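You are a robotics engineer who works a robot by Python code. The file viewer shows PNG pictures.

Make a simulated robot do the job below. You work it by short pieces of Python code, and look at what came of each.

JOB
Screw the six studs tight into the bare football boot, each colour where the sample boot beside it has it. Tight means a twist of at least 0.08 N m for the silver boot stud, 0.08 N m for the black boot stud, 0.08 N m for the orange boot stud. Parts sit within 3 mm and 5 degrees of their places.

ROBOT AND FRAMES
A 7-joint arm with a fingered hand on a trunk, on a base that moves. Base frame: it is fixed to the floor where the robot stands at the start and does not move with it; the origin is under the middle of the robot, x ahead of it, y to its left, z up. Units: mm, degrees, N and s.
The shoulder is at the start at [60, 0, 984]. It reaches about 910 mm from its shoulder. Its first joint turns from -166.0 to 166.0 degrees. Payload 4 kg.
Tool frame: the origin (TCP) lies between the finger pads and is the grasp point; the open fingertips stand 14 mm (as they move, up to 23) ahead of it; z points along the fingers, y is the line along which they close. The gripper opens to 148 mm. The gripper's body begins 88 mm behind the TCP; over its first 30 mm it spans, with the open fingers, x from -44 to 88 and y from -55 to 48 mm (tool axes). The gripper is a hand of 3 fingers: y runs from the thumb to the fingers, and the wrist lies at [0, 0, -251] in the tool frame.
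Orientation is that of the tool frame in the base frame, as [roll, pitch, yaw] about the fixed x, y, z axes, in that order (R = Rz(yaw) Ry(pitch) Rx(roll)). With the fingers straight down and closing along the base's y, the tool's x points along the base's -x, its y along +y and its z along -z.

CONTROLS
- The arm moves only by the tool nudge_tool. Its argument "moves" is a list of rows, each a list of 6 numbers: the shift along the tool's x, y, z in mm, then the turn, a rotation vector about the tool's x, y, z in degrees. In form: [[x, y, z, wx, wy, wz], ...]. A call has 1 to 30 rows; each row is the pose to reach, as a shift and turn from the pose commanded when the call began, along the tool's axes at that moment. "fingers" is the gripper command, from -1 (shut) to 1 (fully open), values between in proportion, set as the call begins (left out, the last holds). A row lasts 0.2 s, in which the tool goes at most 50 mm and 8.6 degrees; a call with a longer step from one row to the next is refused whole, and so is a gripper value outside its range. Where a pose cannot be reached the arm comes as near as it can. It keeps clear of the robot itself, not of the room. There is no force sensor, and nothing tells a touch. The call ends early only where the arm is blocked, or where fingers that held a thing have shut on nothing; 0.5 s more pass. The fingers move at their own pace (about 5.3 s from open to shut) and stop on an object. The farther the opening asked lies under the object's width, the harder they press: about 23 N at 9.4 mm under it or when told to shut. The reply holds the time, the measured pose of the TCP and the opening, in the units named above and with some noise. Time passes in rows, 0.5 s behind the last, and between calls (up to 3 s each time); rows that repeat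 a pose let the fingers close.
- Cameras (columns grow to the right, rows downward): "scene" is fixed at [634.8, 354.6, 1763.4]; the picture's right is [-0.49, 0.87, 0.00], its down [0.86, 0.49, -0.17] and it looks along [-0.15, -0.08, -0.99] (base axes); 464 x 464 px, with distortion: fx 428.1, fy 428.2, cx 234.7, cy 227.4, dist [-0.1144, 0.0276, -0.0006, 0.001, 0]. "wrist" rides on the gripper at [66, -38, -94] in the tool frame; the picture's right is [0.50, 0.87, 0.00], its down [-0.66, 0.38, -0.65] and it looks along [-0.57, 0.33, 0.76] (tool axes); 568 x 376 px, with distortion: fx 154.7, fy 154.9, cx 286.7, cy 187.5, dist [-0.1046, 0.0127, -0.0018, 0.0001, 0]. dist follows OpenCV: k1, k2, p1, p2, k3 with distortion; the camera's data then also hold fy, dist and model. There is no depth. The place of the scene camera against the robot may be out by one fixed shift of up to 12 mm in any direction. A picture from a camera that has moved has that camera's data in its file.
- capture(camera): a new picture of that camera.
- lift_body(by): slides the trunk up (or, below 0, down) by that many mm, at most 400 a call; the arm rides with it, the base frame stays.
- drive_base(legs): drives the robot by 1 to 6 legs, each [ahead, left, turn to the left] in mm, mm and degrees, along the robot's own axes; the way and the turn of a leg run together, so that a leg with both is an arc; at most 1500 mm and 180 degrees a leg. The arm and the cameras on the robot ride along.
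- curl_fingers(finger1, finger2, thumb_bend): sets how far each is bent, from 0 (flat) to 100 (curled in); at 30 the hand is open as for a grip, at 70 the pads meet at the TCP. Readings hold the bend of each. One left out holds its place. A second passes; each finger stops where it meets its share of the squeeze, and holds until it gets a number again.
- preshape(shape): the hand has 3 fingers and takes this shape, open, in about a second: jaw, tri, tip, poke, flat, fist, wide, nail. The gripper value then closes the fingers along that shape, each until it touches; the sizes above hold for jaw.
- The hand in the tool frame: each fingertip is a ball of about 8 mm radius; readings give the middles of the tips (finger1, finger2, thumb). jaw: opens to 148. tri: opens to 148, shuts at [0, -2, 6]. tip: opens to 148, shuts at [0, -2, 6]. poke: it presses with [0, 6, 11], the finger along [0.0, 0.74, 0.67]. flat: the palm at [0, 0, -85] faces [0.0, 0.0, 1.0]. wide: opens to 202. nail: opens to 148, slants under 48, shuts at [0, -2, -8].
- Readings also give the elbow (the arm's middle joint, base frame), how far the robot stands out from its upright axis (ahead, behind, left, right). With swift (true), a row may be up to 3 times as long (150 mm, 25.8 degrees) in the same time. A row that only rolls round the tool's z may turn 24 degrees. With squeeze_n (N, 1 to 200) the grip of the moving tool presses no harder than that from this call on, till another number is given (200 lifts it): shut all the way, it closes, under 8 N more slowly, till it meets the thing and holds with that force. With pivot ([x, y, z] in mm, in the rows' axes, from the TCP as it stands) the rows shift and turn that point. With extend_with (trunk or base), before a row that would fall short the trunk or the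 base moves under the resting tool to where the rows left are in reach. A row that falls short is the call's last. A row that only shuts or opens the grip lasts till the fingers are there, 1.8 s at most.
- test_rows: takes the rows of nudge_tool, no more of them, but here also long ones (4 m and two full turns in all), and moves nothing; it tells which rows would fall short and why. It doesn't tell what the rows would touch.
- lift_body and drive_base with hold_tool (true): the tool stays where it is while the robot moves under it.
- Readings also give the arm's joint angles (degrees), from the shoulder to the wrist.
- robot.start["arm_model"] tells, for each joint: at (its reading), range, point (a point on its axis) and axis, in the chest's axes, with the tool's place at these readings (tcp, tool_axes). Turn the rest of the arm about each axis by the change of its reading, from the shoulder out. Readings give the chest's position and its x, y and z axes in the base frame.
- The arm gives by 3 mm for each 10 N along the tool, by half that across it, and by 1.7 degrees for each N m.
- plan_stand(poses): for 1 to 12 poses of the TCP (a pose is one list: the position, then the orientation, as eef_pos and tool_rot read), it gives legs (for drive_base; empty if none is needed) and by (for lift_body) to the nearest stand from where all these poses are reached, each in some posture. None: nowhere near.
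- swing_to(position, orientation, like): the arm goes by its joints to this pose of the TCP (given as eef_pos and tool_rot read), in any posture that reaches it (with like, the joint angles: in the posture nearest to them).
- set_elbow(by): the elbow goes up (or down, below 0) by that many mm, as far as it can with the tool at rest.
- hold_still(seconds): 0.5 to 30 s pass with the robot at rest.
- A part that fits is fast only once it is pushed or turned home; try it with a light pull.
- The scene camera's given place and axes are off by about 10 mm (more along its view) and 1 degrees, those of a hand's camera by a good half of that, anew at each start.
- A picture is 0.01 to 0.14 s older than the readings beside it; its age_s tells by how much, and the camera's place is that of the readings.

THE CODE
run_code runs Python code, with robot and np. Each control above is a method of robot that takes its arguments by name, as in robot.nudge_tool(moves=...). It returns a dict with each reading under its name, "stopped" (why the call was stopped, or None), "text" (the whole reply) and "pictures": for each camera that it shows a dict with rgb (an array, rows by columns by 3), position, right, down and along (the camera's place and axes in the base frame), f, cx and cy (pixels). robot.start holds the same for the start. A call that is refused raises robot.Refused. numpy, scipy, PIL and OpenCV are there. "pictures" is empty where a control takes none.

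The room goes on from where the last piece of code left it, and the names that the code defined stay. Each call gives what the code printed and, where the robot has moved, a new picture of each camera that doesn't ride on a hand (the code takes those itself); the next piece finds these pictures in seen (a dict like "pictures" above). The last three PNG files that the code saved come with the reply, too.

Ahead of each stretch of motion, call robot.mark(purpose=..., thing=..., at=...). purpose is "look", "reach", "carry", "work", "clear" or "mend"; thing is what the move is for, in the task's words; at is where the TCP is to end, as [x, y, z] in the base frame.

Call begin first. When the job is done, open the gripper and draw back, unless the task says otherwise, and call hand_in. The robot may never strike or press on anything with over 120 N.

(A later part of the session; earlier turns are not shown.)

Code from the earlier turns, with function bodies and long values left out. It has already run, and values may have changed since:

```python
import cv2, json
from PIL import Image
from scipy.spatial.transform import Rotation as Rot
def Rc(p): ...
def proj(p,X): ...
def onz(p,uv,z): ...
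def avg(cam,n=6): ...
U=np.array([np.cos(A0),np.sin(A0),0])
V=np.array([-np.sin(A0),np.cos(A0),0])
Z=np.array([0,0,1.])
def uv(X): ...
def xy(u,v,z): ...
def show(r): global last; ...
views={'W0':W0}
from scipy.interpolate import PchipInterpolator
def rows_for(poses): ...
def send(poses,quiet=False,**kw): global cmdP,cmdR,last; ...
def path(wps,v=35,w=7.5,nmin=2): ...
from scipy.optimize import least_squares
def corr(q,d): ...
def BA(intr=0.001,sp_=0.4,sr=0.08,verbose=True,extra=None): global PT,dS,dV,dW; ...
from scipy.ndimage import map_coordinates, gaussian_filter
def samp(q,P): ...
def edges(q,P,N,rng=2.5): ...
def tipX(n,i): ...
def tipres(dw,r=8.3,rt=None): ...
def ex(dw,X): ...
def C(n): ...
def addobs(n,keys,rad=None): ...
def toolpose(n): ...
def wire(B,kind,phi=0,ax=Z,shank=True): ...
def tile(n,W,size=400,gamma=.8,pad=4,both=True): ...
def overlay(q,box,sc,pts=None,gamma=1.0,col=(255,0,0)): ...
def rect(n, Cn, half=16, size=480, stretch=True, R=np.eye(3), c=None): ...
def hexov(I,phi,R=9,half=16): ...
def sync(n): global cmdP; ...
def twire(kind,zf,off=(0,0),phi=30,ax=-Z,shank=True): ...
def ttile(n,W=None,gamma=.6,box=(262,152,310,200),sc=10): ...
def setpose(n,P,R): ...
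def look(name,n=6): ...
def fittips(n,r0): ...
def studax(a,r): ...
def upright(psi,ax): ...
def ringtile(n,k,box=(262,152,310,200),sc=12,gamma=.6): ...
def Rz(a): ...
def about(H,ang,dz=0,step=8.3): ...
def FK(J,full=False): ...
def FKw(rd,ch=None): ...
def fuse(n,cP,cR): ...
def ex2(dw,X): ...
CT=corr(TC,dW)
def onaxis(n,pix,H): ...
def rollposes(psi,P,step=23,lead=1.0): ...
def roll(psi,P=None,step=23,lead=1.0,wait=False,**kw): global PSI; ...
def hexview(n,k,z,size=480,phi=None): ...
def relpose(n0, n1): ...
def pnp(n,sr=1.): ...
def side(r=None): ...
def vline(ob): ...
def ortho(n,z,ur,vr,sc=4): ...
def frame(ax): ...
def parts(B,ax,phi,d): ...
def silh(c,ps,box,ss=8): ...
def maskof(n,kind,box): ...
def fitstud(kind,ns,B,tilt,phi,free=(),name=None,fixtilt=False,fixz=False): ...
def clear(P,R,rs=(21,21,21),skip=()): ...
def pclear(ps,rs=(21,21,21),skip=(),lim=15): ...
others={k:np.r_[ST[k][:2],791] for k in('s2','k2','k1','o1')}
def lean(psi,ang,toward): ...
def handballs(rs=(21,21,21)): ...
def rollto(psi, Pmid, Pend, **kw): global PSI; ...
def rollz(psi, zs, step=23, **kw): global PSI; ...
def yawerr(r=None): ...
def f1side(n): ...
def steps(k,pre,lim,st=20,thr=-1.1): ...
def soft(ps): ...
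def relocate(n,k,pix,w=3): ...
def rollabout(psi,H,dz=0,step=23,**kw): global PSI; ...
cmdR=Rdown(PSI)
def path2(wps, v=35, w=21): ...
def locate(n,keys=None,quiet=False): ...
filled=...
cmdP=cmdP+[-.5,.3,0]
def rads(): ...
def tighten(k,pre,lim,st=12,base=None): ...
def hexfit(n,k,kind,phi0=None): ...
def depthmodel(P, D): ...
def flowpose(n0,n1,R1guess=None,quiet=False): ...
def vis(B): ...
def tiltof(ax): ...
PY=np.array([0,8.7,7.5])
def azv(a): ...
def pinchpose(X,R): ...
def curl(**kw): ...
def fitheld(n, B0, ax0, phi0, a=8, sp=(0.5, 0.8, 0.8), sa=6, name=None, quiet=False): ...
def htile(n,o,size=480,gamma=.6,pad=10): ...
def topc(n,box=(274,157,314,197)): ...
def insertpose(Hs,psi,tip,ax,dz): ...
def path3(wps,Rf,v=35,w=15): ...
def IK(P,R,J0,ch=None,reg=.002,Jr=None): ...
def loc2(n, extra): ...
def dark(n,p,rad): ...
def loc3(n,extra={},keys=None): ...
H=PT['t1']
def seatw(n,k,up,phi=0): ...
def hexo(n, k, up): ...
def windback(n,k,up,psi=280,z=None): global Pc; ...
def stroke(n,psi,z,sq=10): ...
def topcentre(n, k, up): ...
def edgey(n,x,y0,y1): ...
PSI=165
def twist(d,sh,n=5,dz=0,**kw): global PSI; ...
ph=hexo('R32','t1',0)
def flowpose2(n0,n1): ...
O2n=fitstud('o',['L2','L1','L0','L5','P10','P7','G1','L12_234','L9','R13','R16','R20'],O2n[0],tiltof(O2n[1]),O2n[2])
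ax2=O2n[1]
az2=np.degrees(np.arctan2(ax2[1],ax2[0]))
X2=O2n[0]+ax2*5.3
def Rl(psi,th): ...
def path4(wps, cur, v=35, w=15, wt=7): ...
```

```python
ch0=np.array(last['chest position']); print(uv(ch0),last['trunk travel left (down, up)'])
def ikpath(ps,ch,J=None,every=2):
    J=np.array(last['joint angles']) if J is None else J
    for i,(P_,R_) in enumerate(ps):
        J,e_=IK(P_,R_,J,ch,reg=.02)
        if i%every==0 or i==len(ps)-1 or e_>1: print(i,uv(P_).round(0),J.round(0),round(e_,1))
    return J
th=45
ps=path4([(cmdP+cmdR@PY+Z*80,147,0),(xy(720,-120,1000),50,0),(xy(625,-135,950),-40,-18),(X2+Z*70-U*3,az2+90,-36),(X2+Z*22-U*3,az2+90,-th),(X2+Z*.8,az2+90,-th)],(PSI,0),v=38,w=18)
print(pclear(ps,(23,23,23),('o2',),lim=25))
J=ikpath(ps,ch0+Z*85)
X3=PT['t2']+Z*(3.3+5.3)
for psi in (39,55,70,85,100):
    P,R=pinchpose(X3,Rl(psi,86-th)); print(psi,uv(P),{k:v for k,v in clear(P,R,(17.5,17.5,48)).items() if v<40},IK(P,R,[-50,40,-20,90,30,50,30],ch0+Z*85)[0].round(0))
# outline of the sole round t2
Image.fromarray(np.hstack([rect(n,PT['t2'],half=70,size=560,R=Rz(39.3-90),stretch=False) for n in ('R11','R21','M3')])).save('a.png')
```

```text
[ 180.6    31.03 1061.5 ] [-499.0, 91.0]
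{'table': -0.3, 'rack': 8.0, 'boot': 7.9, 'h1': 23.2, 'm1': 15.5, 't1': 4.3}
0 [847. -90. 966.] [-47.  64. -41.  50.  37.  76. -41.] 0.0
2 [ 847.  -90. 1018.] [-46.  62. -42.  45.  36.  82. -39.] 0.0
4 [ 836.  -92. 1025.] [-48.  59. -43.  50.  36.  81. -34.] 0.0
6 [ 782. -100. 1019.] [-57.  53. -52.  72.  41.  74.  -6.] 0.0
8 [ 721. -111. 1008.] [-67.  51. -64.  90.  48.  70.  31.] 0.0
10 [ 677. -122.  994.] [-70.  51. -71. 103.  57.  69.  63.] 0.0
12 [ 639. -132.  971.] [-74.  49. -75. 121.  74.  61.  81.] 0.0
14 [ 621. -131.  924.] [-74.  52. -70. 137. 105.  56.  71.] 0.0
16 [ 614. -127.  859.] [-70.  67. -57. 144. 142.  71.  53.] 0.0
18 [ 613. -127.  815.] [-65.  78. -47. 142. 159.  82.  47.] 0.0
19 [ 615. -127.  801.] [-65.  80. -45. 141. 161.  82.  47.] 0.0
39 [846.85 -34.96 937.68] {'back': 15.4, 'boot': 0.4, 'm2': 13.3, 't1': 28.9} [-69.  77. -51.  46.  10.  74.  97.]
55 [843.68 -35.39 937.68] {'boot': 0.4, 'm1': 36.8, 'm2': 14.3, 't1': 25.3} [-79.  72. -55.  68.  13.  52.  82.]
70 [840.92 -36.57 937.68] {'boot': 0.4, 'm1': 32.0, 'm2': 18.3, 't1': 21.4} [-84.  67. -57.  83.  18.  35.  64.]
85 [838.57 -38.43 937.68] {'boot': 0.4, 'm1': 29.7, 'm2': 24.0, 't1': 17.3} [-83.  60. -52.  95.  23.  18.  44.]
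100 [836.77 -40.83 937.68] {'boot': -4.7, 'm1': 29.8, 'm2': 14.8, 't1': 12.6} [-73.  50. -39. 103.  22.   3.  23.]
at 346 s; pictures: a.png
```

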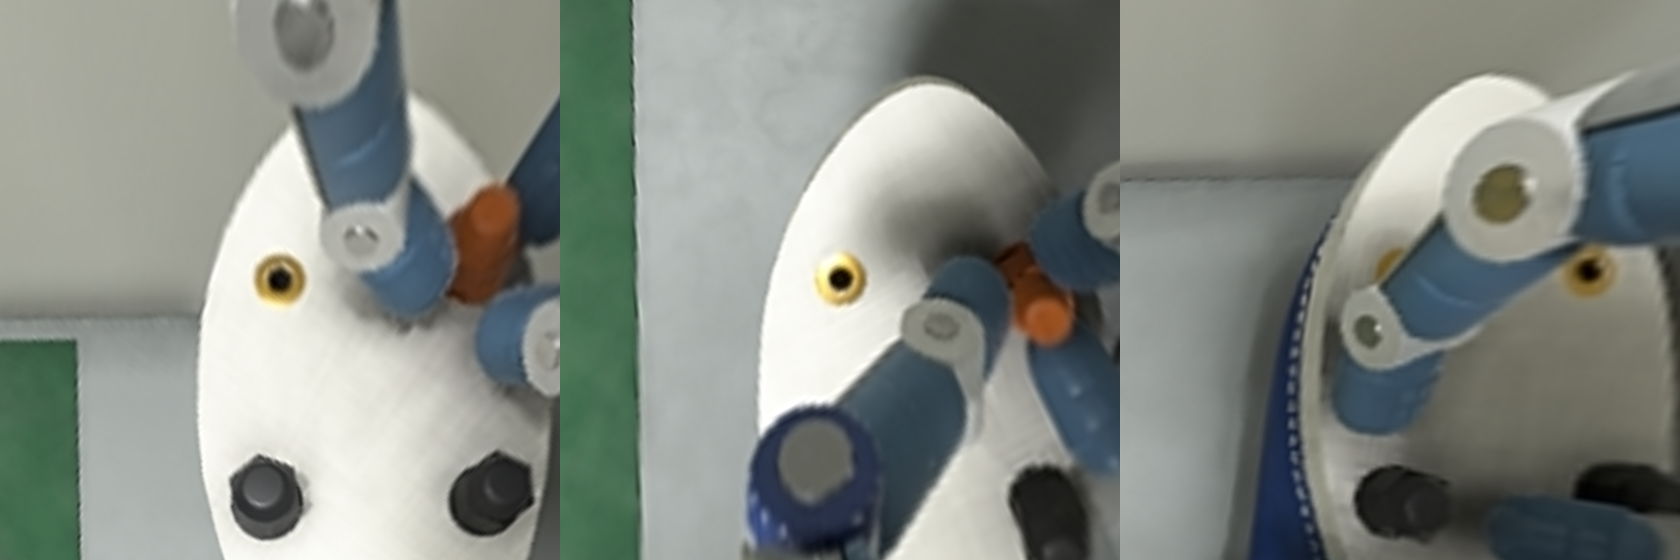

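```python
robot.mark(purpose='clear',thing='orange boot stud',at=list(cmdP+Z*88))
r=robot.lift_body(by=88); show(r); print(r['trunk travel left (down, up)'],r['chest position'])
print('meas-cmd',np.array(r['eef_pos'])-(cmdP+Z*88)); cmdP=cmdP+Z*88
look('S0',8); e=locate('S0')
X2=O2n[0]+ax2*6.5+Z*1.1
for th in (45,42):
    ps=path4([(xy(720,-120,1005),50,0),(xy(625,-135,950),-40,-18),(X2+Z*70-U*3,az2+90,-36),(X2+Z*20-U*6,az2+90,-th)],(PSI,0),v=38,w=17)
    print(th,len(ps),pclear(ps,(21,21,21),lim=25)); print(robot.test_rows(moves=rows_for(ps+[pinchpose(X2,Rl(az2+90,-th))]))['text'])
Image.fromarray(overlay(views['S0'],(0,0,568,376),2,None,.8)).save('a.png')
```

```text
t 347.6 pos [711.2, 466.6, 1033.9] rot [180.0, 0.0, 146.9] w 37.6 J [-46.6, 61.3, -43.4, 44.6, 37.3, 83.9, -39.0] stop None
[-587.0, 3.0] [119.4, 138.2, 1152.8]
meas-cmd [-1.35 -0.11 -0.51]
S0 marks ['t2'] max res 0.05 true-cmd [16.7  -8.15 12.42] uv [ 854.77 -107.04 1046.83]
45 18 {'table': 20.8, 'rack': 22.6, 'boot': 21.1, 'o2': 9.0, 'h1': 24.2}
every row is in reach
fingertips at the last pose, as now bent (base frame): [[563.0, 269.0, 788.0], [535.0, 307.0, 787.0], [573.0, 304.0, 816.0]]
42 18 {'table': 20.9, 'rack': 23.9, 'boot': 21.1, 'o2': 9.1, 'h1': 24.2}
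every row is in reach
fingertips at the last pose, as now bent (base frame): [[563.0, 269.0, 788.0], [535.0, 307.0, 788.0], [574.0, 305.0, 815.0]]
at 348 s; pictures: scene, a.png
```

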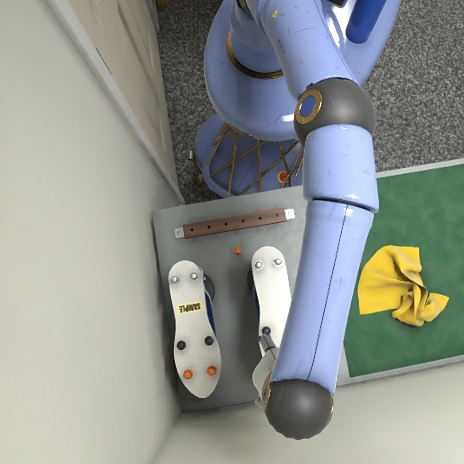

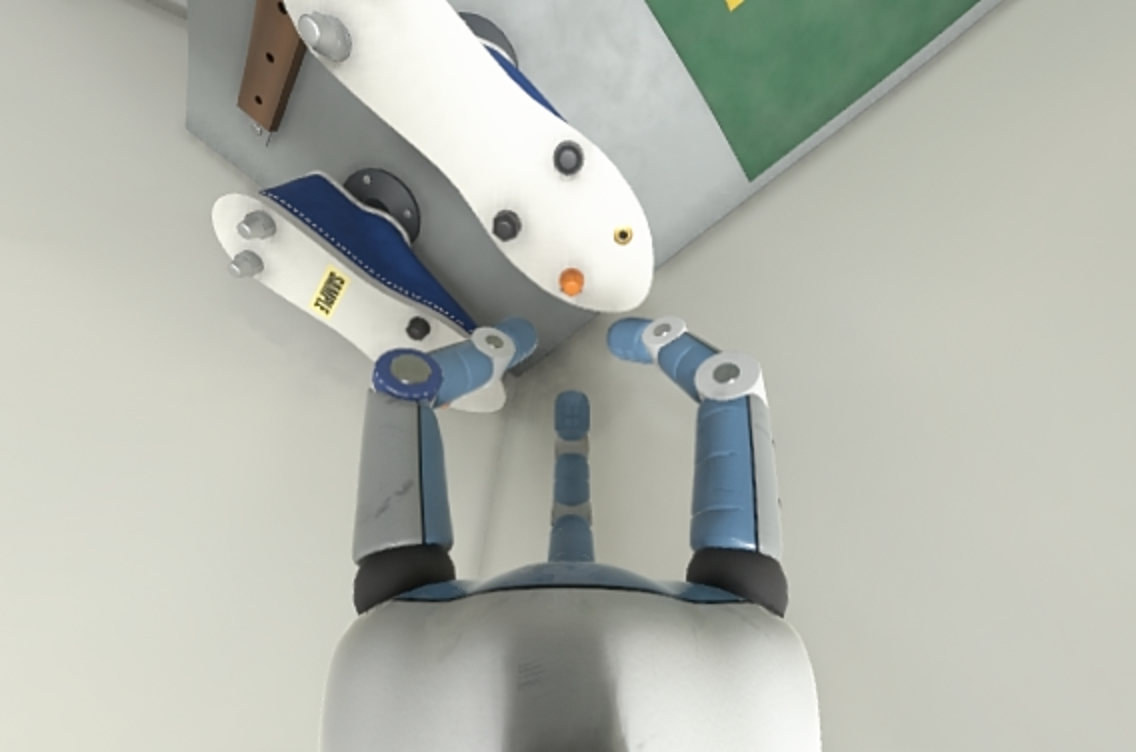

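```python
th=45; RP=Rl(az2+90,-th)
ps=soft(path4([(xy(720,-120,1005),50,0),(xy(625,-135,950),-40,-18),(X2+Z*70-U*3,az2+90,-36),(X2+Z*20-U*6,az2+90,-th)],(PSI,0),v=33,w=15,wt=5.5))
print(len(ps),pclear(ps,(22,22,22),lim=25)); t_=robot.test_rows(moves=rows_for(ps+[pinchpose(X2,RP)]))['text']; print(t_)
if t_.startswith('every'):
    robot.mark(purpose='reach',thing='orange boot stud',at=list(pinchpose(X2,RP)[0]))
    r=send(ps,swift=True,fingers=-.62,squeeze_n=5); PSI=az2+90
    look('T1',12); e=locate('T1')
    Image.fromarray(overlay(views['T1'],(0,0,568,376),2,None,.8)).save('a.png')
    Image.fromarray(tile('T1',wire(O2n[0],'o',O2n[2],O2n[1]),500,pad=10)).save('b.png')
```

```text
22 {'table': 20.5, 'rack': 22.3, 'boot': 20.9, 'o2': 9.5, 'h1': 23.8}
every row is in reach
fingertips at the last pose, as now bent (base frame): [[563.0, 269.0, 788.0], [535.0, 307.0, 787.0], [573.0, 304.0, 816.0]]
t 352.3 pos [549.6, 287.9, 822.6] rot [-135.1, 0.1, -54.1] w 27.3 J [-62.4, 74.3, -44.3, 143.6, 158.1, 80.8, 42.7] stop None
   err [-1.49  0.9   1.15] [ 0.02  0.14 -0.14] tips [[19.6, 10.9, 5.6], [-19.3, 10.8, 6.4], [-0.3, -23.2, 6.5]] bend [63.0, 63.0, 62.0]
T1 marks ['r1', 'r2', 'r4', 'r5', 't2'] max res 0.66 true-cmd [-1.17  0.84 -0.08] uv [ 607.86 -125.57  821.37]
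at 352 s; pictures: scene, a.png, b.png
```

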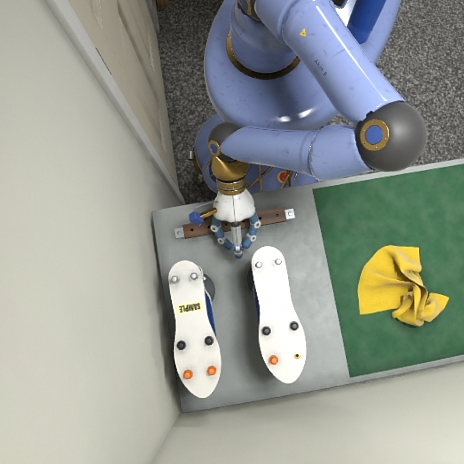

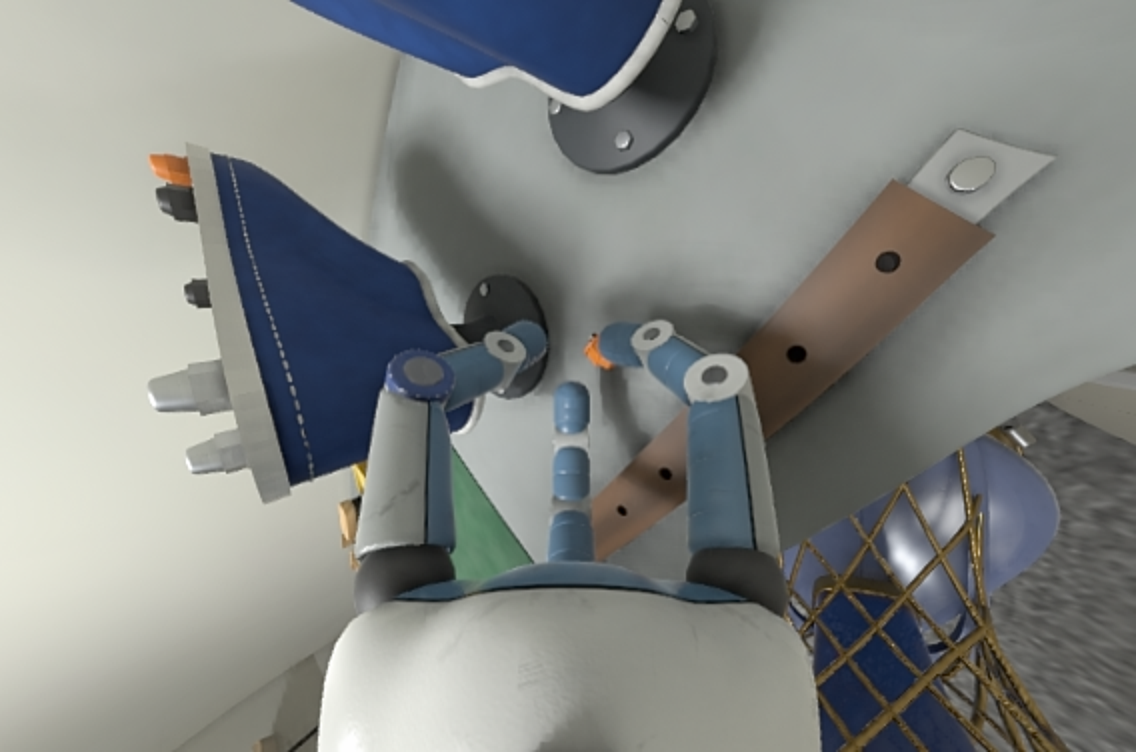

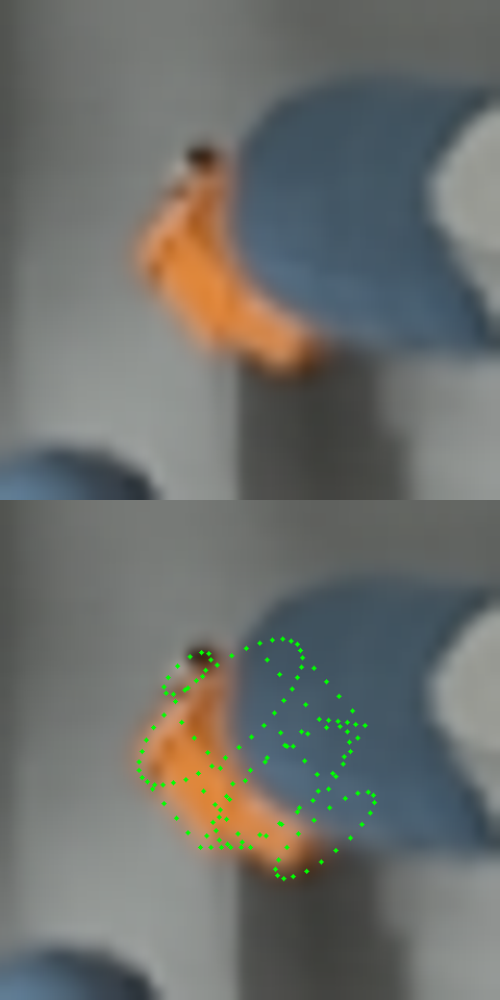

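```python
RK=['r1','r2','r3','r4','r5','r6']
e=locate('T1',keys=RK)
print({k:v for k,v in clear(cmdP,cmdR,(22,22,52)).items() if v<30},{k:v for k,v in clear(*pinchpose(X2,RP),(22,22,52)).items() if v<30})
r=curl(thumb_bend=46)
G2_=pinchpose(X2,RP)[0]-e
ps=soft(path([(G2_+Z*9-U*1.5,RP),(G2_+Z*.6,RP)],v=6)); r=send(ps); print(rads())
look('T2',12); e=locate('T2',keys=RK); P,R=toolpose('T2'); print('pinch rel target',uv(P+R@PY-X2))
Image.fromarray(tile('T2',wire(O2n[0],'o',O2n[2],O2n[1]),500,pad=18)).save('b.png')
```

```text
T1 marks ['r1', 'r2', 'r4', 'r5'] max res 0.12 true-cmd [-1.5   1.03 -0.13] uv [ 607.72 -125.21  821.33]
{'table': 20.5, 'rack': 22.3, 'boot': 18.5, 'o2': 9.5} {'table': 0.5, 'rack': 8.0, 'boot': 17.5, 'o2': 0.0}
t 353.6 pos [549.5, 288.1, 822.7] rot [-135.1, 0.1, -54.1] w 34.2 J [-62.4, 74.3, -44.4, 143.6, 158.1, 80.8, 42.7] stop None
   tips [[19.6, 10.9, 5.6], [-19.3, 10.8, 6.4], [-0.3, -34.0, 6.5]] bend [63.0, 63.0, 57.0] rads [22.43 22.12 34.  ]
t 355.1 pos [554.8, 289.8, 803.2] rot [-135.1, 0.1, -54.1] w 50.9 J [-61.0, 76.8, -42.0, 140.7, 160.2, 80.5, 42.2] stop None
   err [-2.44  0.03  1.02] [ 0.02  0.14 -0.14] tips [[19.6, 10.9, 5.6], [-19.3, 10.8, 6.4], [0.0, -53.2, 6.4]] bend [63.0, 63.0, 46.0]
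[22.43 22.12 53.2 ]
T2 marks ['r1', 'r2', 'r4', 'r5'] max res 0.13 true-cmd [-2.67 -0.04  0.1 ] uv [ 612.66 -127.06  802.28]
pinch rel target [-1.58 -0.05  0.83]
at 355 s; pictures: scene, b.png
```

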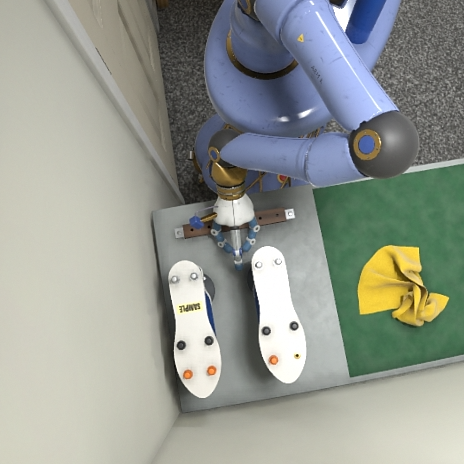

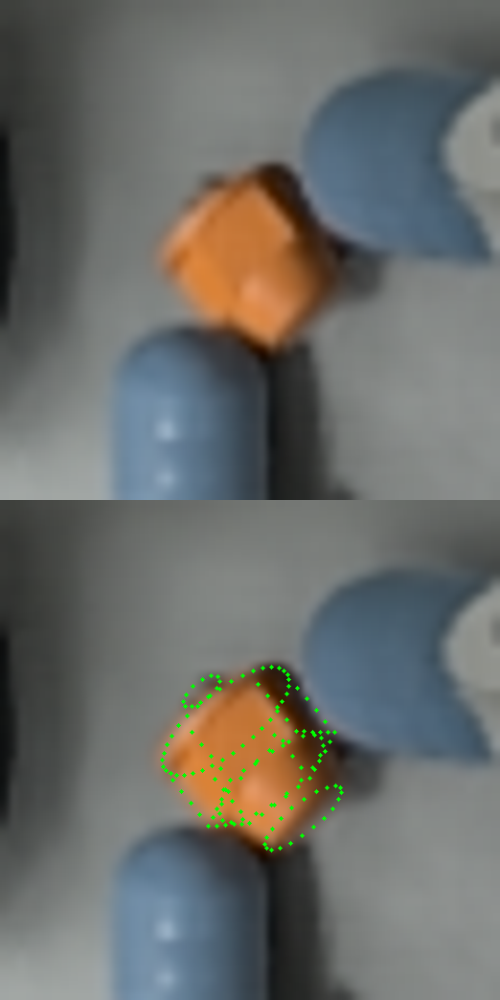

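```python
d=U*1.6-Z*.7
r=send([(cmdP+d*.6,cmdR),(cmdP+d,cmdR)])
look('T3',12); e=locate('T3',keys=RK); P,R=toolpose('T3'); print('pinch rel target',uv(P+R@PY-X2))
O2m=fitstud('o',['T3','T2','L2','L0','L5','P10','R13'],O2n[0],tiltof(O2n[1]),O2n[2])
hB2=(O2m[0]-P)@R; hax2=O2m[1]@R; e1,e2,_=frame(O2m[1]); nn=(np.cos(np.radians(O2m[2]))*e1+np.sin(np.radians(O2m[2]))*e2)@R; e1,e2,_=frame(hax2); hphi2=np.degrees(np.arctan2(nn@e2,nn@e1))
a_=(PY-hB2)@hax2; print(hB2,hax2,hphi2,'a',a_,'off',PY-hB2-a_*hax2)
Image.fromarray(np.hstack([htile('T3',(hB2,hax2,hphi2))])).save('b.png')
```

```text
t 355.7 pos [556.3, 290.3, 801.8] rot [-135.1, 0.2, -54.1] w 51.3 J [-61.6, 77.4, -42.4, 140.2, 160.3, 80.3, 43.0] stop None
   err [-2.18 -0.48  0.32] [ 0.1   0.2  -0.14] tips [[19.6, 10.9, 5.6], [-19.3, 10.8, 6.4], [0.0, -53.2, 6.4]] bend [63.0, 63.0, 46.0]
T3 marks ['r1', 'r2', 'r4', 'r5'] max res 0.10 true-cmd [-2.25  0.08  0.68] uv [ 614.66 -127.23  802.16]
pinch rel target [ 0.4  -0.24  0.7 ]
o cost 44.1 B [ 619.72 -127.2   788.64] ax [-1.    0.06  0.08] tilt 85.3 phi -20.0 {}
[-0.3   5.96 13.14] [ 0.    0.65 -0.76] -13.540217256213577 a 6.071380223829744 off [ 0.29 -1.2  -1.02]
at 356 s; pictures: scene, b.png
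```

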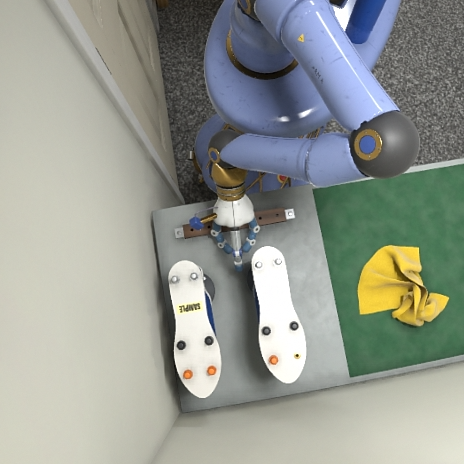

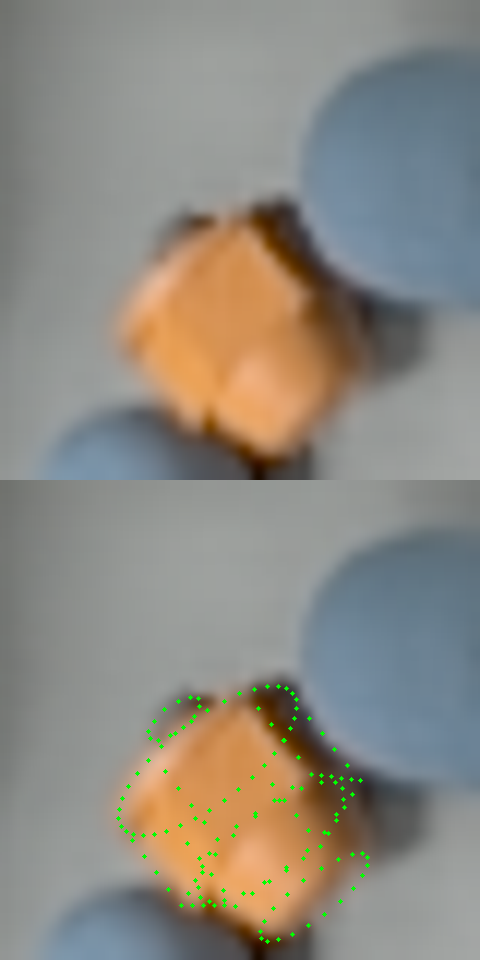

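```python
r=send([(cmdP-Z*.9,cmdR)])
look('T4',10); e=locate('T4',keys=RK); P,R=toolpose('T4'); hB2=(O2m[0]-P)@R; a_=(PY-hB2)@hax2; off=PY-hB2-a_*hax2; print('a',a_,'off',off)
if 4.8<a_<7.2 and abs(off[0])<1.2:
    r=curl(finger1=68,finger2=68); r=robot.hold_still(seconds=.7); show(r); print(r['fingertips'],rads(),side())
    look('T5',12); e=locate('T5',keys=RK)
    os_=[fitheld(n,hB2,hax2,hphi2,a=6) for n in('T4','T5')]
    Image.fromarray(np.hstack([htile('T4',(hB2,hax2,hphi2))]+[htile(n,o) for n,o in zip(('T4','T5'),os_)])).save('b.png')
```

```text
t 356.2 pos [559.0, 292.8, 801.9] rot [-135.1, 0.2, -54.2] w 51.3 J [-61.5, 77.5, -42.2, 139.9, 160.5, 80.2, 43.0] stop None
   err [0.52 2.02 1.32] [ 0.1   0.2  -0.24] tips [[19.6, 10.9, 5.6], [-19.3, 10.8, 6.4], [0.0, -53.2, 6.4]] bend [63.0, 63.0, 46.0]
T4 marks ['r1', 'r2', 'r4', 'r5'] max res 0.16 true-cmd [-1.26  0.67  0.07] uv [ 615.79 -127.39  800.65]
a 4.805139947207709 off [ 0.38 -0.13 -0.11]
t 357.5 pos [559.0, 292.8, 802.0] rot [-135.1, 0.1, -54.2] w 47.8 J [-61.5, 77.5, -42.2, 139.9, 160.5, 80.2, 43.0] stop None
   tips [[16.0, 8.1, 6.7], [-16.6, 9.6, 7.7], [0.0, -53.2, 6.4]] bend [64.0, 64.0, 46.0] rads [17.93 19.18 53.2 ]
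t 358.2 pos [558.9, 292.7, 802.1] rot [-135.1, 0.1, -54.2] w 48.1 J [-61.5, 77.5, -42.3, 139.9, 160.5, 80.2, 43.0] stop None
[[16.7, 9.5, 7.1], [-14.7, 9.6, 7.5], [0.0, -53.2, 6.4]] [19.21 17.56 53.2 ] [-0.12 -0.96  0.  ]
T5 marks ['r1', 'r2', 'r4', 'r5'] max res 0.10 true-cmd [-1.28  0.57  0.37] uv [ 615.72 -127.46  800.95]
T4 cost 76.5 dx [-0.51 -0.36  0.51 -3.03 -5.87 -9.04] sd [0.29 0.21 0.39 0.85 0.91 1.95] tip [-0.33  1.38 14.73] ax [-0.05  0.72 -0.69]
T5 cost 51.0 dx [ 0.25 -1.    2.06 -2.69 -5.42  1.74] sd [0.32 0.22 0.41 1.03 1.08 6.34] tip [ 0.37  0.8  16.35] ax [-0.05  0.72 -0.7 ]
at 358 s; pictures: scene, b.png
```

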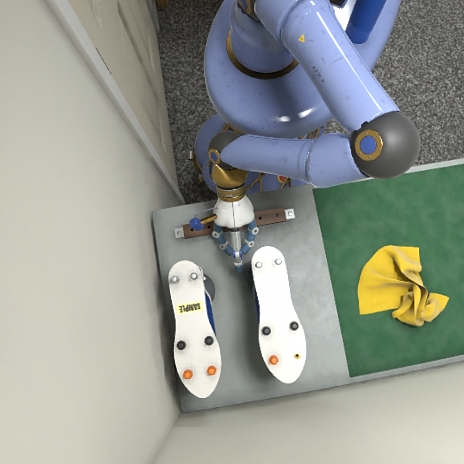

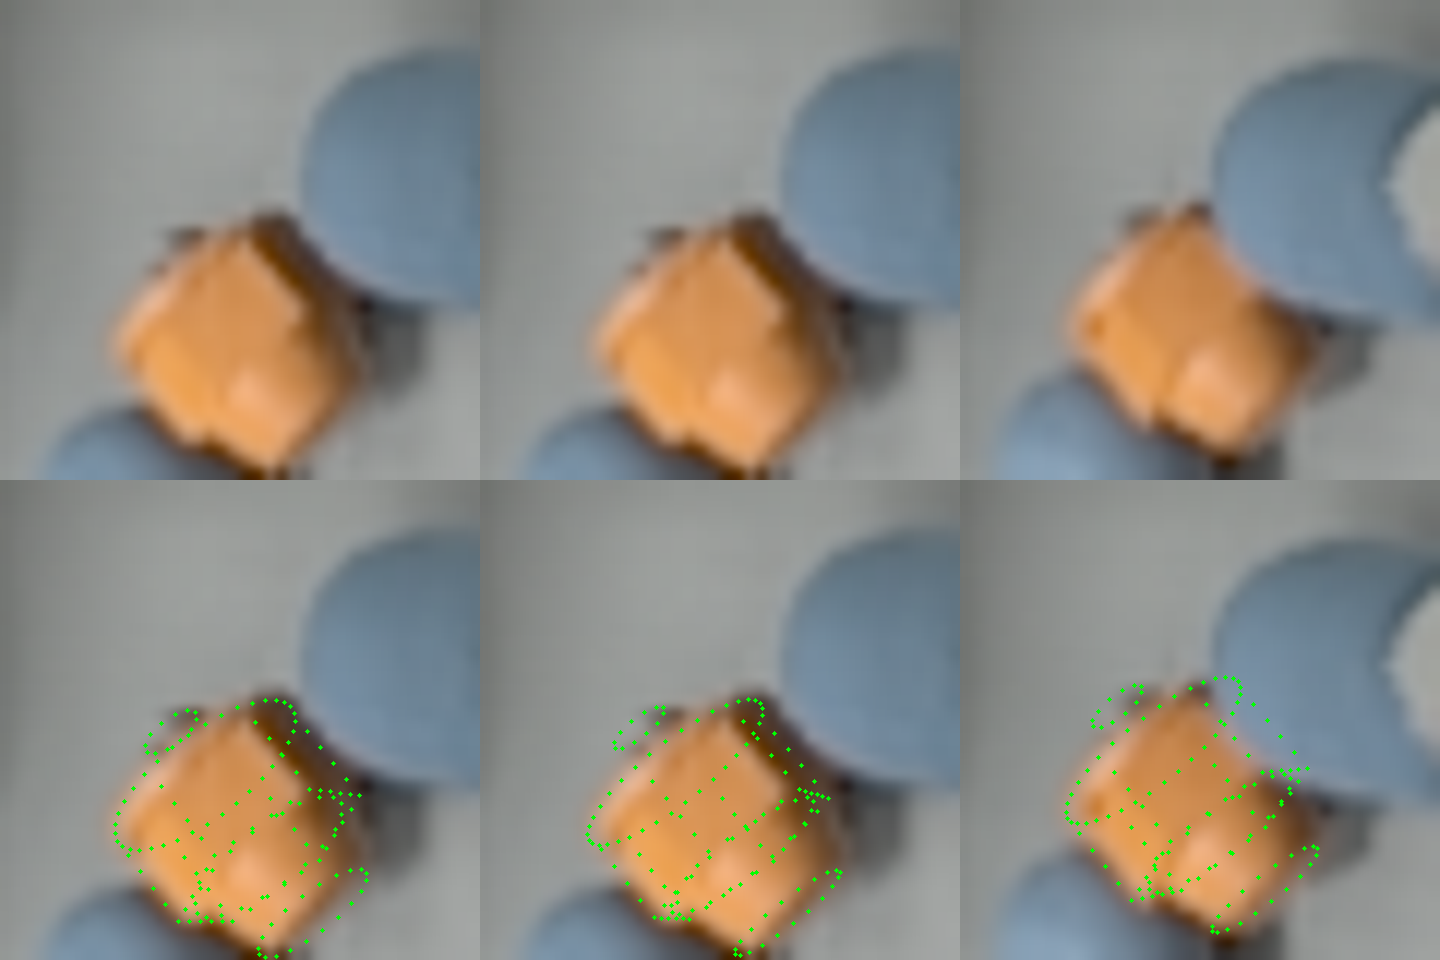

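```python
robot.mark(purpose='carry',thing='orange boot stud',at=list(PT['t2']+Z*10))
r=send([(cmdP+Z*3,cmdR),(cmdP+Z*9-U*1,cmdR),(cmdP+Z*17-U*2,cmdR),(cmdP+Z*24-U*3,cmdR)])
look('T6',14); e=locate('T6',keys=RK)
ax45=np.array([0,np.sin(np.radians(44.5)),-np.cos(np.radians(44.5))]); B45=np.array([0.2,9.3,9.0])-ax45*6
p6=fitheld('T6',B45,ax45,hphi2,a=6)
Image.fromarray(np.hstack([htile('T5',os_[1]),htile('T6',p6),htile('T6',(B45,ax45,hphi2))])).save('b.png')
sc_=seen['scene']
```

```text
t 359.3 pos [555.7, 288.2, 825.7] rot [-135.0, 0.1, -54.2] w 48.7 J [-62.1, 73.5, -45.0, 143.0, 157.0, 80.0, 42.9] stop None
   err [-0.46 -0.68  1.12] [ 0.08  0.06 -0.24] tips [[14.5, 9.8, 7.4], [-15.8, 9.4, 6.8], [0.0, -53.2, 6.4]] bend [64.0, 64.0, 46.0]
T6 marks ['r1', 'r2', 'r5'] max res 0.08 true-cmd [-1.68 -0.27  0.68] uv [ 611.88 -127.86  825.26]
T6 cost 29.5 dx [-0.46 -0.35  0.13 -1.11  0.94 -1.67] sd [0.33 0.23 0.43 1.15 1.14 5.16] tip [-0.05  1.44 17.02] ax [-0.02  0.69 -0.72]
at 359 s; pictures: scene, b.png
```

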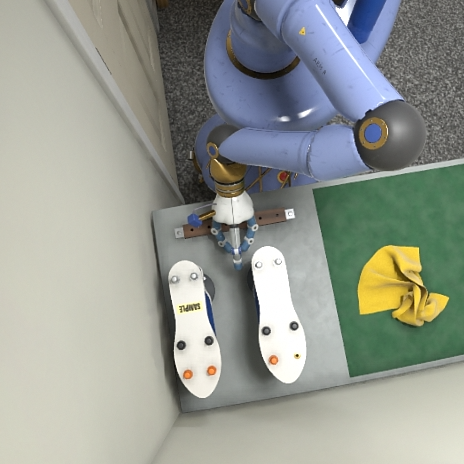

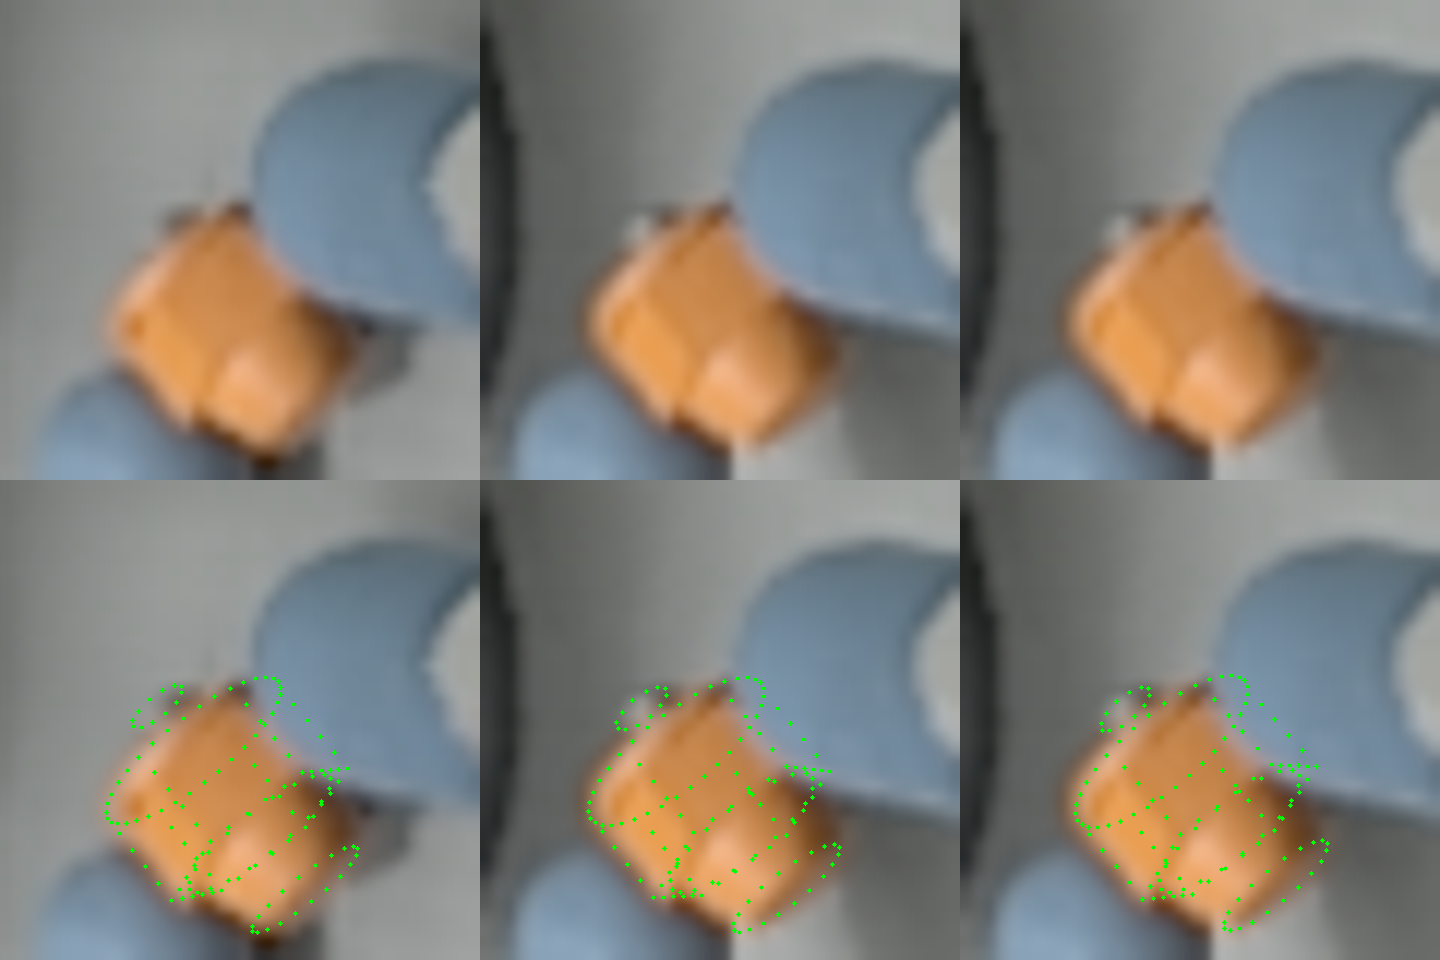

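```python
others.pop('o2',None)
tip2=np.array([0,1.55,17.0]); H=PT['t2']; RI2=Rl(58,43)
Xh=H+Z*14-RI2@tip2+RI2@PY
ps=soft(path4([(X2+Z*75-U*3,az2+90,-35),(xy(625,-135,955),-40,-16),(xy(720,-100,1015),15,5),(Xh+Z*45-U*25+V*4,52,36),(Xh,58,43)],(PSI,-45),v=30,w=13,wt=5.5))
print(len(ps),pclear(ps,(18,18,53),lim=30)); t_=robot.test_rows(moves=rows_for(ps+[pinchpose(Xh-Z*16,RI2)]))['text']; print(t_)
print({k:v for k,v in clear(*pinchpose(Xh-Z*15.6,RI2),(18,18,53)).items() if v<40})
if t_.startswith('every') and min(pclear(ps,(18,18,53),lim=99).values())>8:
    r=send(ps,swift=True); PSI=58
    look('T7',12); e=locate('T7'); p7=fitheld('T7',p6[0],p6[1],p6[2],a=6)
    Image.fromarray(overlay(views['T7'],(0,0,568,376),2,None,.8)).save('a.png')
    Image.fromarray(np.hstack([htile('T6',p6),htile('T7',p6),ringtile('T7','t2',(262,146,302,186))])).save('b.png')
```

```text
22 {'table': 28.6, 'boot': 16.9, 'h1': 18.5, 'm2': 25.4, 't1': 29.8}
every row is in reach
fingertips at the last pose, as now bent (base frame): [[690.0, 513.0, 940.0], [674.0, 487.0, 940.0], [644.0, 525.0, 899.0]]
{'boot': 2.2, 'm1': 37.1, 'm2': 14.8, 't1': 25.8}
t 364.0 pos [673.3, 506.6, 954.2] rot [137.3, 0.0, 57.7] w 48.7 J [-85.5, 78.3, -70.5, 72.2, 31.5, 52.8, 69.0] stop None
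   err [-0.6  -0.54 -0.3 ] [ 0.16  0.25 -0.3 ] tips [[14.5, 9.8, 7.4], [-15.8, 9.4, 6.8], [0.0, -53.2, 6.4]] bend [64.0, 64.0, 46.0]
T7 marks ['r5', 'r6'] max res 0.07 true-cmd [-0.68  0.08 -0.06] uv [842.23 -33.9  954.45]
T7 cost 259.3 dx [ 0.2   0.72 -0.12  3.49  1.77  6.42] sd [0.33 0.23 0.42 1.28 1.23 6.26] tip [-0.52  2.41 17.13] ax [ 0.04  0.67 -0.74]
at 364 s; pictures: scene, a.png, b.png
```

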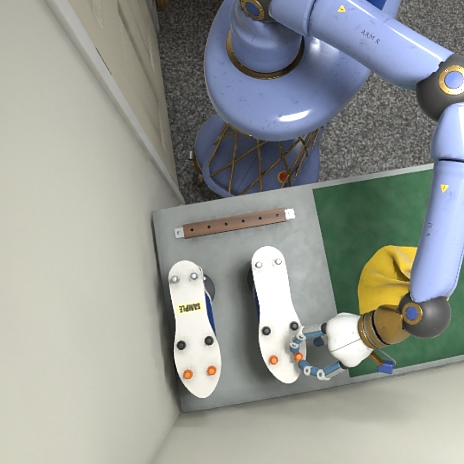

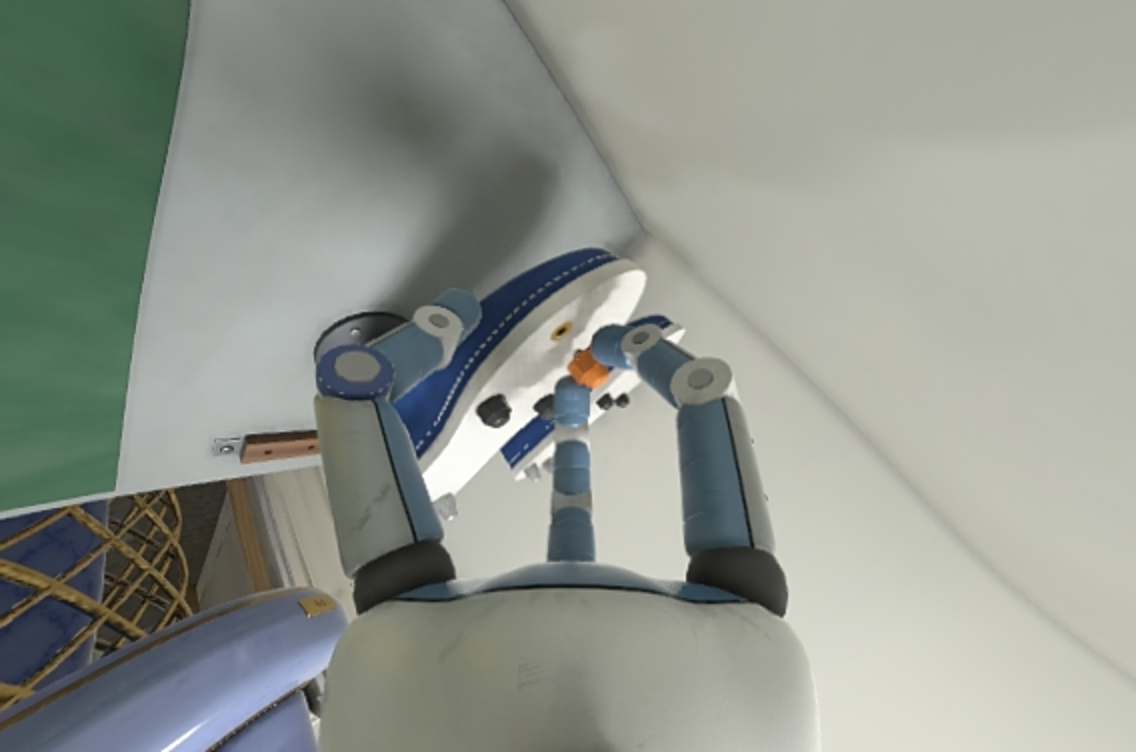

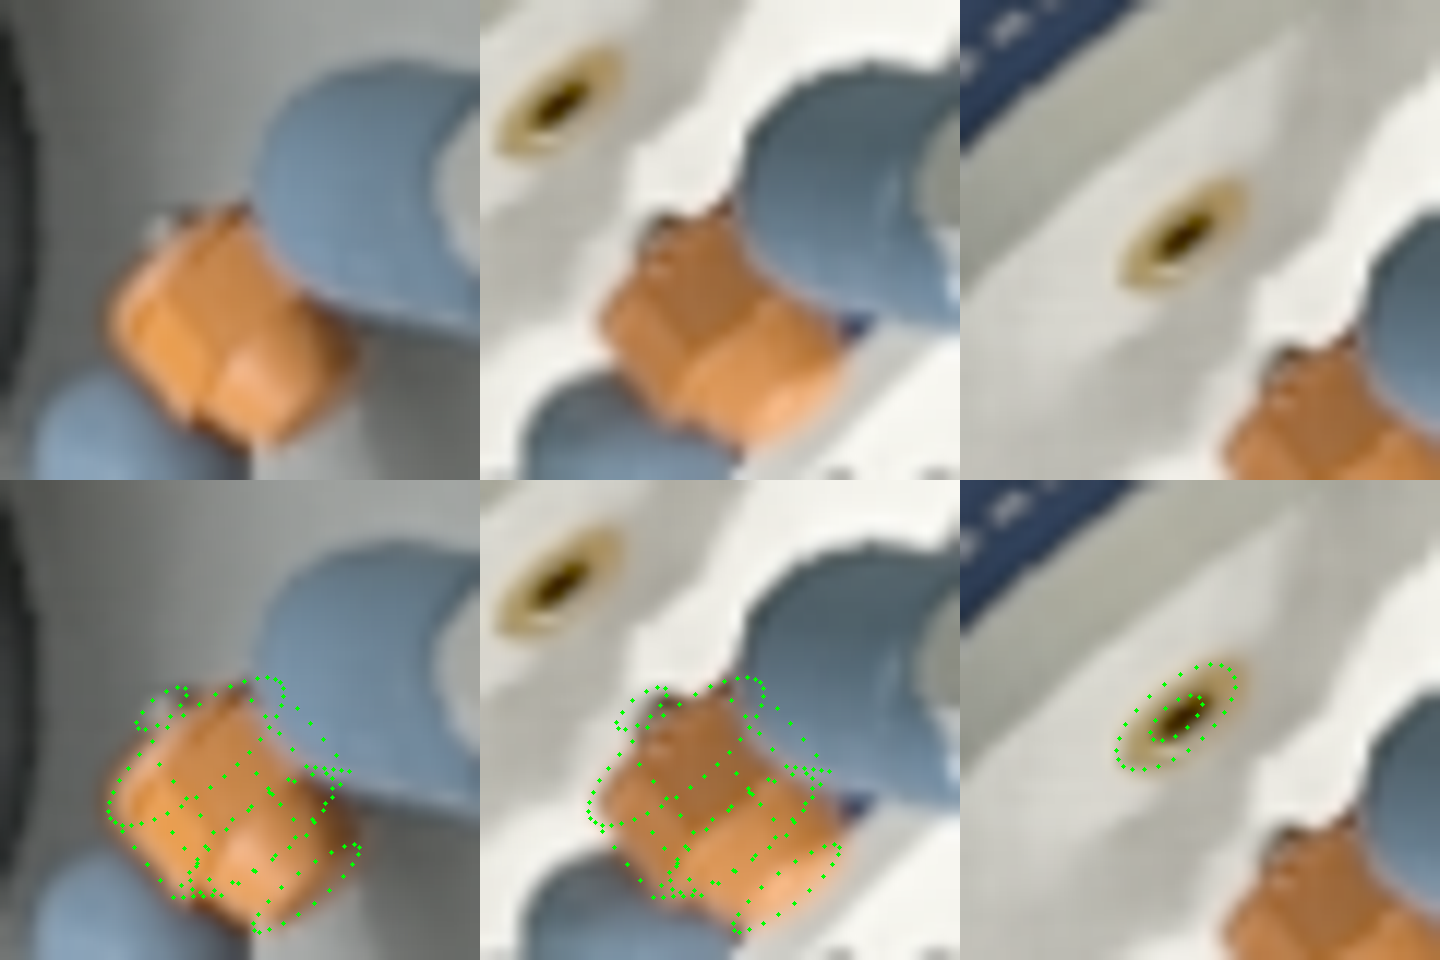

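```python
tip2=np.array([-.1,1.9,17.0])
e=loc2('T7',['t2']); P,R=toolpose('T7'); off=P+R@tip2-H; print('tip rel socket',off)
def scenestud():
    q=avg('scene',10); I=q['flt']; o=np.clip(I[...,0]-I[...,1]-25,0,None); yy,xx=np.mgrid[:464,:464]; out=[]
    for c in((273,360),(298,357)):
        m=o*(np.hypot(xx-c[0],yy-c[1])<8); out.append(np.array([(m*xx).sum(),(m*yy).sum()])/m.sum())
    c=corr(q,dS); return q,c,out
qs,cs_,pp=scenestud(); z_=(P+R@tip2)[2]+4.9+7
print('scene: held stud rel t2',onz(cs_,pp[1],z_)-H-(onz(cs_,pp[0],936)-PT['t1'])*[1,1,0],pp)
d=-off+Z*3
r=send(soft(path([(cmdP+d,cmdR)],v=4)))
look('T8',12); e=locate('T8',keys=RK); P,R=toolpose('T8'); print('tip rel socket',P+R@tip2-H)
qs,cs_,pp=scenestud(); z_=(P+R@tip2)[2]+4.9+7
print('scene: held stud rel t2',onz(cs_,pp[1],z_)-H-(onz(cs_,pp[0],936)-PT['t1'])*[1,1,0],pp)
Image.fromarray(np.hstack([htile('T8',p6),ringtile('T8','t2',(274,157,314,197)),np.vstack([overlay(qs,(265,330,325,390),8)]*2)])).save('b.png')
```

```text
T7 ['r5', 'r6', 't2'] true-cmd [-1.12 -0.44 -0.6 ]
tip rel socket [-1.02 -0.68 13.59]
scene: held stud rel t2 [-0.18 -0.81 25.49] [array([273.1, 359.6]), array([298.08, 356.39])]
t 365.3 pos [673.3, 507.9, 944.3] rot [137.3, 0.0, 57.7] w 48.7 J [-85.2, 79.2, -70.0, 71.8, 31.7, 52.3, 69.7] stop None
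   err [-1.63  0.08  0.38] [ 0.16  0.25 -0.3 ] tips [[14.5, 9.8, 7.4], [-15.8, 9.4, 6.8], [0.0, -53.2, 6.4]] bend [64.0, 64.0, 46.0]
T8 marks ['r5', 'r6'] max res 0.17 true-cmd [-1.47 -0.28  0.09] uv [842.61 -33.8  944.01]
tip rel socket [-0.36  0.15  3.69]
scene: held stud rel t2 [ 0.45 -0.09 15.59] [array([273.15, 359.56]), array([297.64, 356.16])]
at 365 s; pictures: scene, b.png
```

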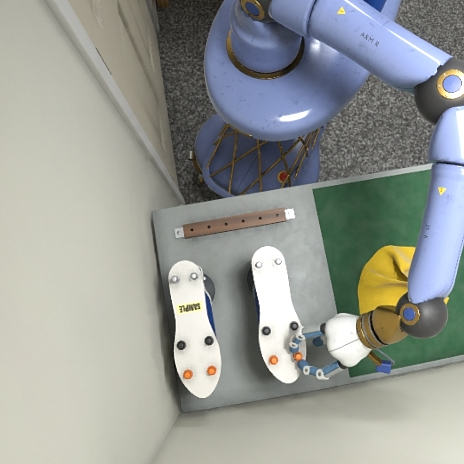

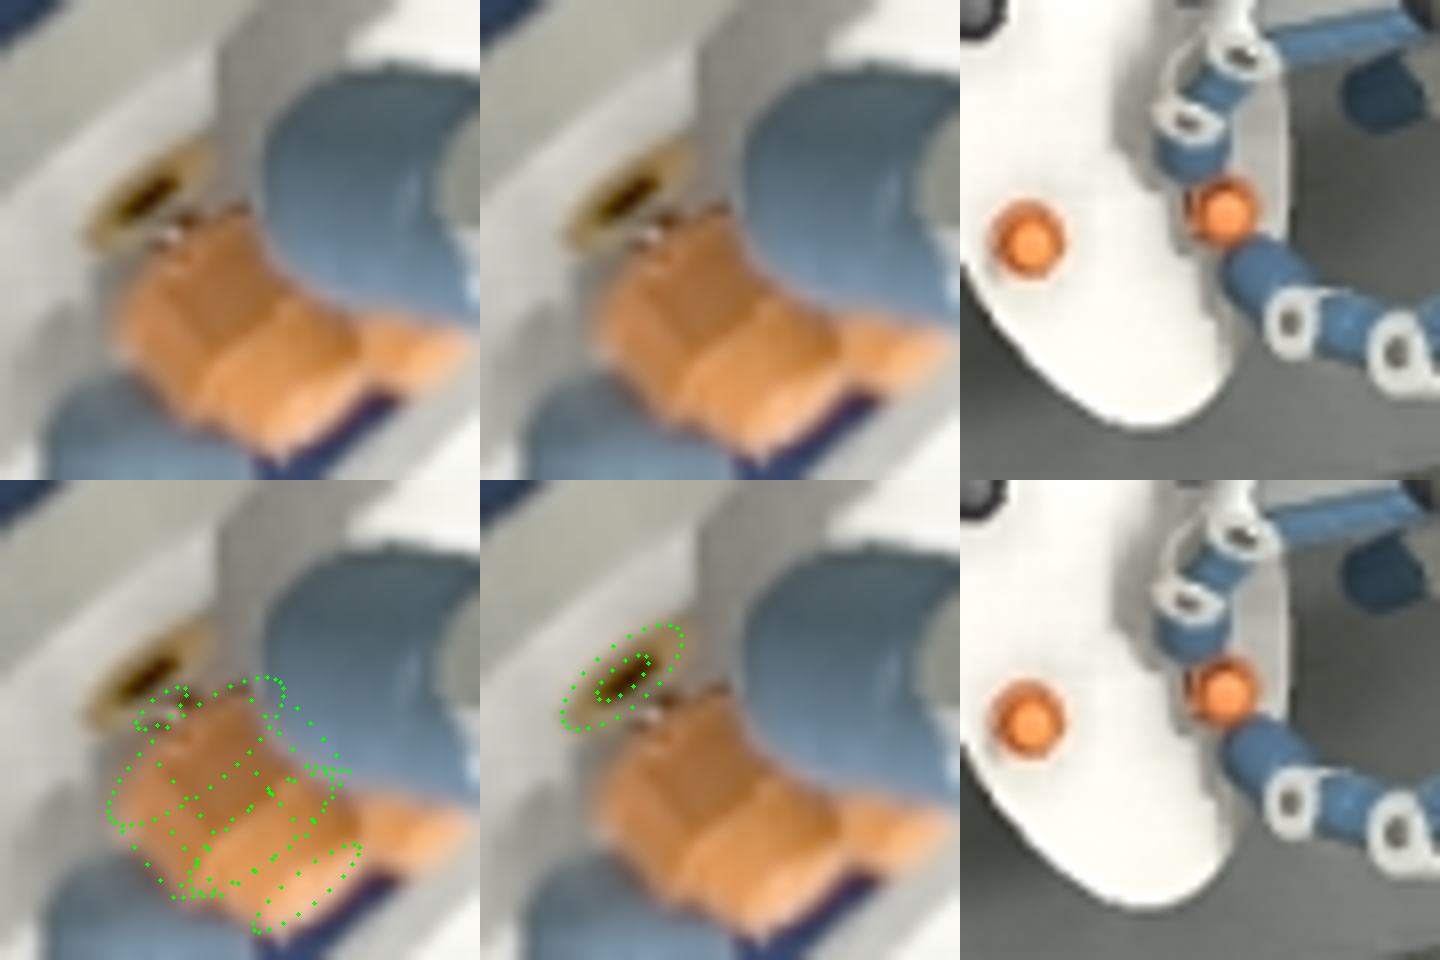

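```python
robot.mark(purpose='work',thing='orange boot stud',at=list(cmdP-Z*5.8))
d=-Z*5.8
r=send([(cmdP+d*t,cmdR) for t in(.3,.6,.85,1)]); filled.add('t2')
look('T9',12); e=locate('T9',keys=RK); P,R=toolpose('T9'); print('tip rel socket',P+R@tip2-H)
qs,cs_,pp=scenestud(); z_=H[2]+3.3+7
print('scene: held stud rel t2',onz(cs_,pp[1],z_)-H-(onz(cs_,pp[0],936)-PT['t1'])*[1,1,0],pp)
Image.fromarray(np.hstack([htile('T9',p6),htile('T9',seatw('T9','t2',3.3,p6[2])),ringtile('T9','t2',(274,157,314,197)),np.vstack([overlay(qs,(265,330,325,390),8)]*2)])).save('b.png')
```

```text
t 366.4 pos [674.8, 507.5, 939.5] rot [137.3, 0.0, 57.7] w 48.7 J [-85.2, 79.7, -69.7, 71.6, 31.8, 52.0, 70.0] stop None
   err [-0.13 -0.32  1.38] [ 0.16  0.25 -0.3 ] tips [[15.8, 9.5, 6.9], [-14.7, 8.7, 6.8], [0.0, -53.2, 6.4]] bend [64.0, 64.0, 46.0]
T9 marks ['r5', 'r6'] max res 0.10 true-cmd [-1.92  0.19  1.01] uv [842.56 -33.15 939.12]
tip rel socket [-0.8   0.63 -1.2 ]
scene: held stud rel t2 [ 0.16  0.73 10.3 ] [array([273.16, 359.53]), array([297.76, 355.85])]
at 366 s; pictures: scene, b.png
```

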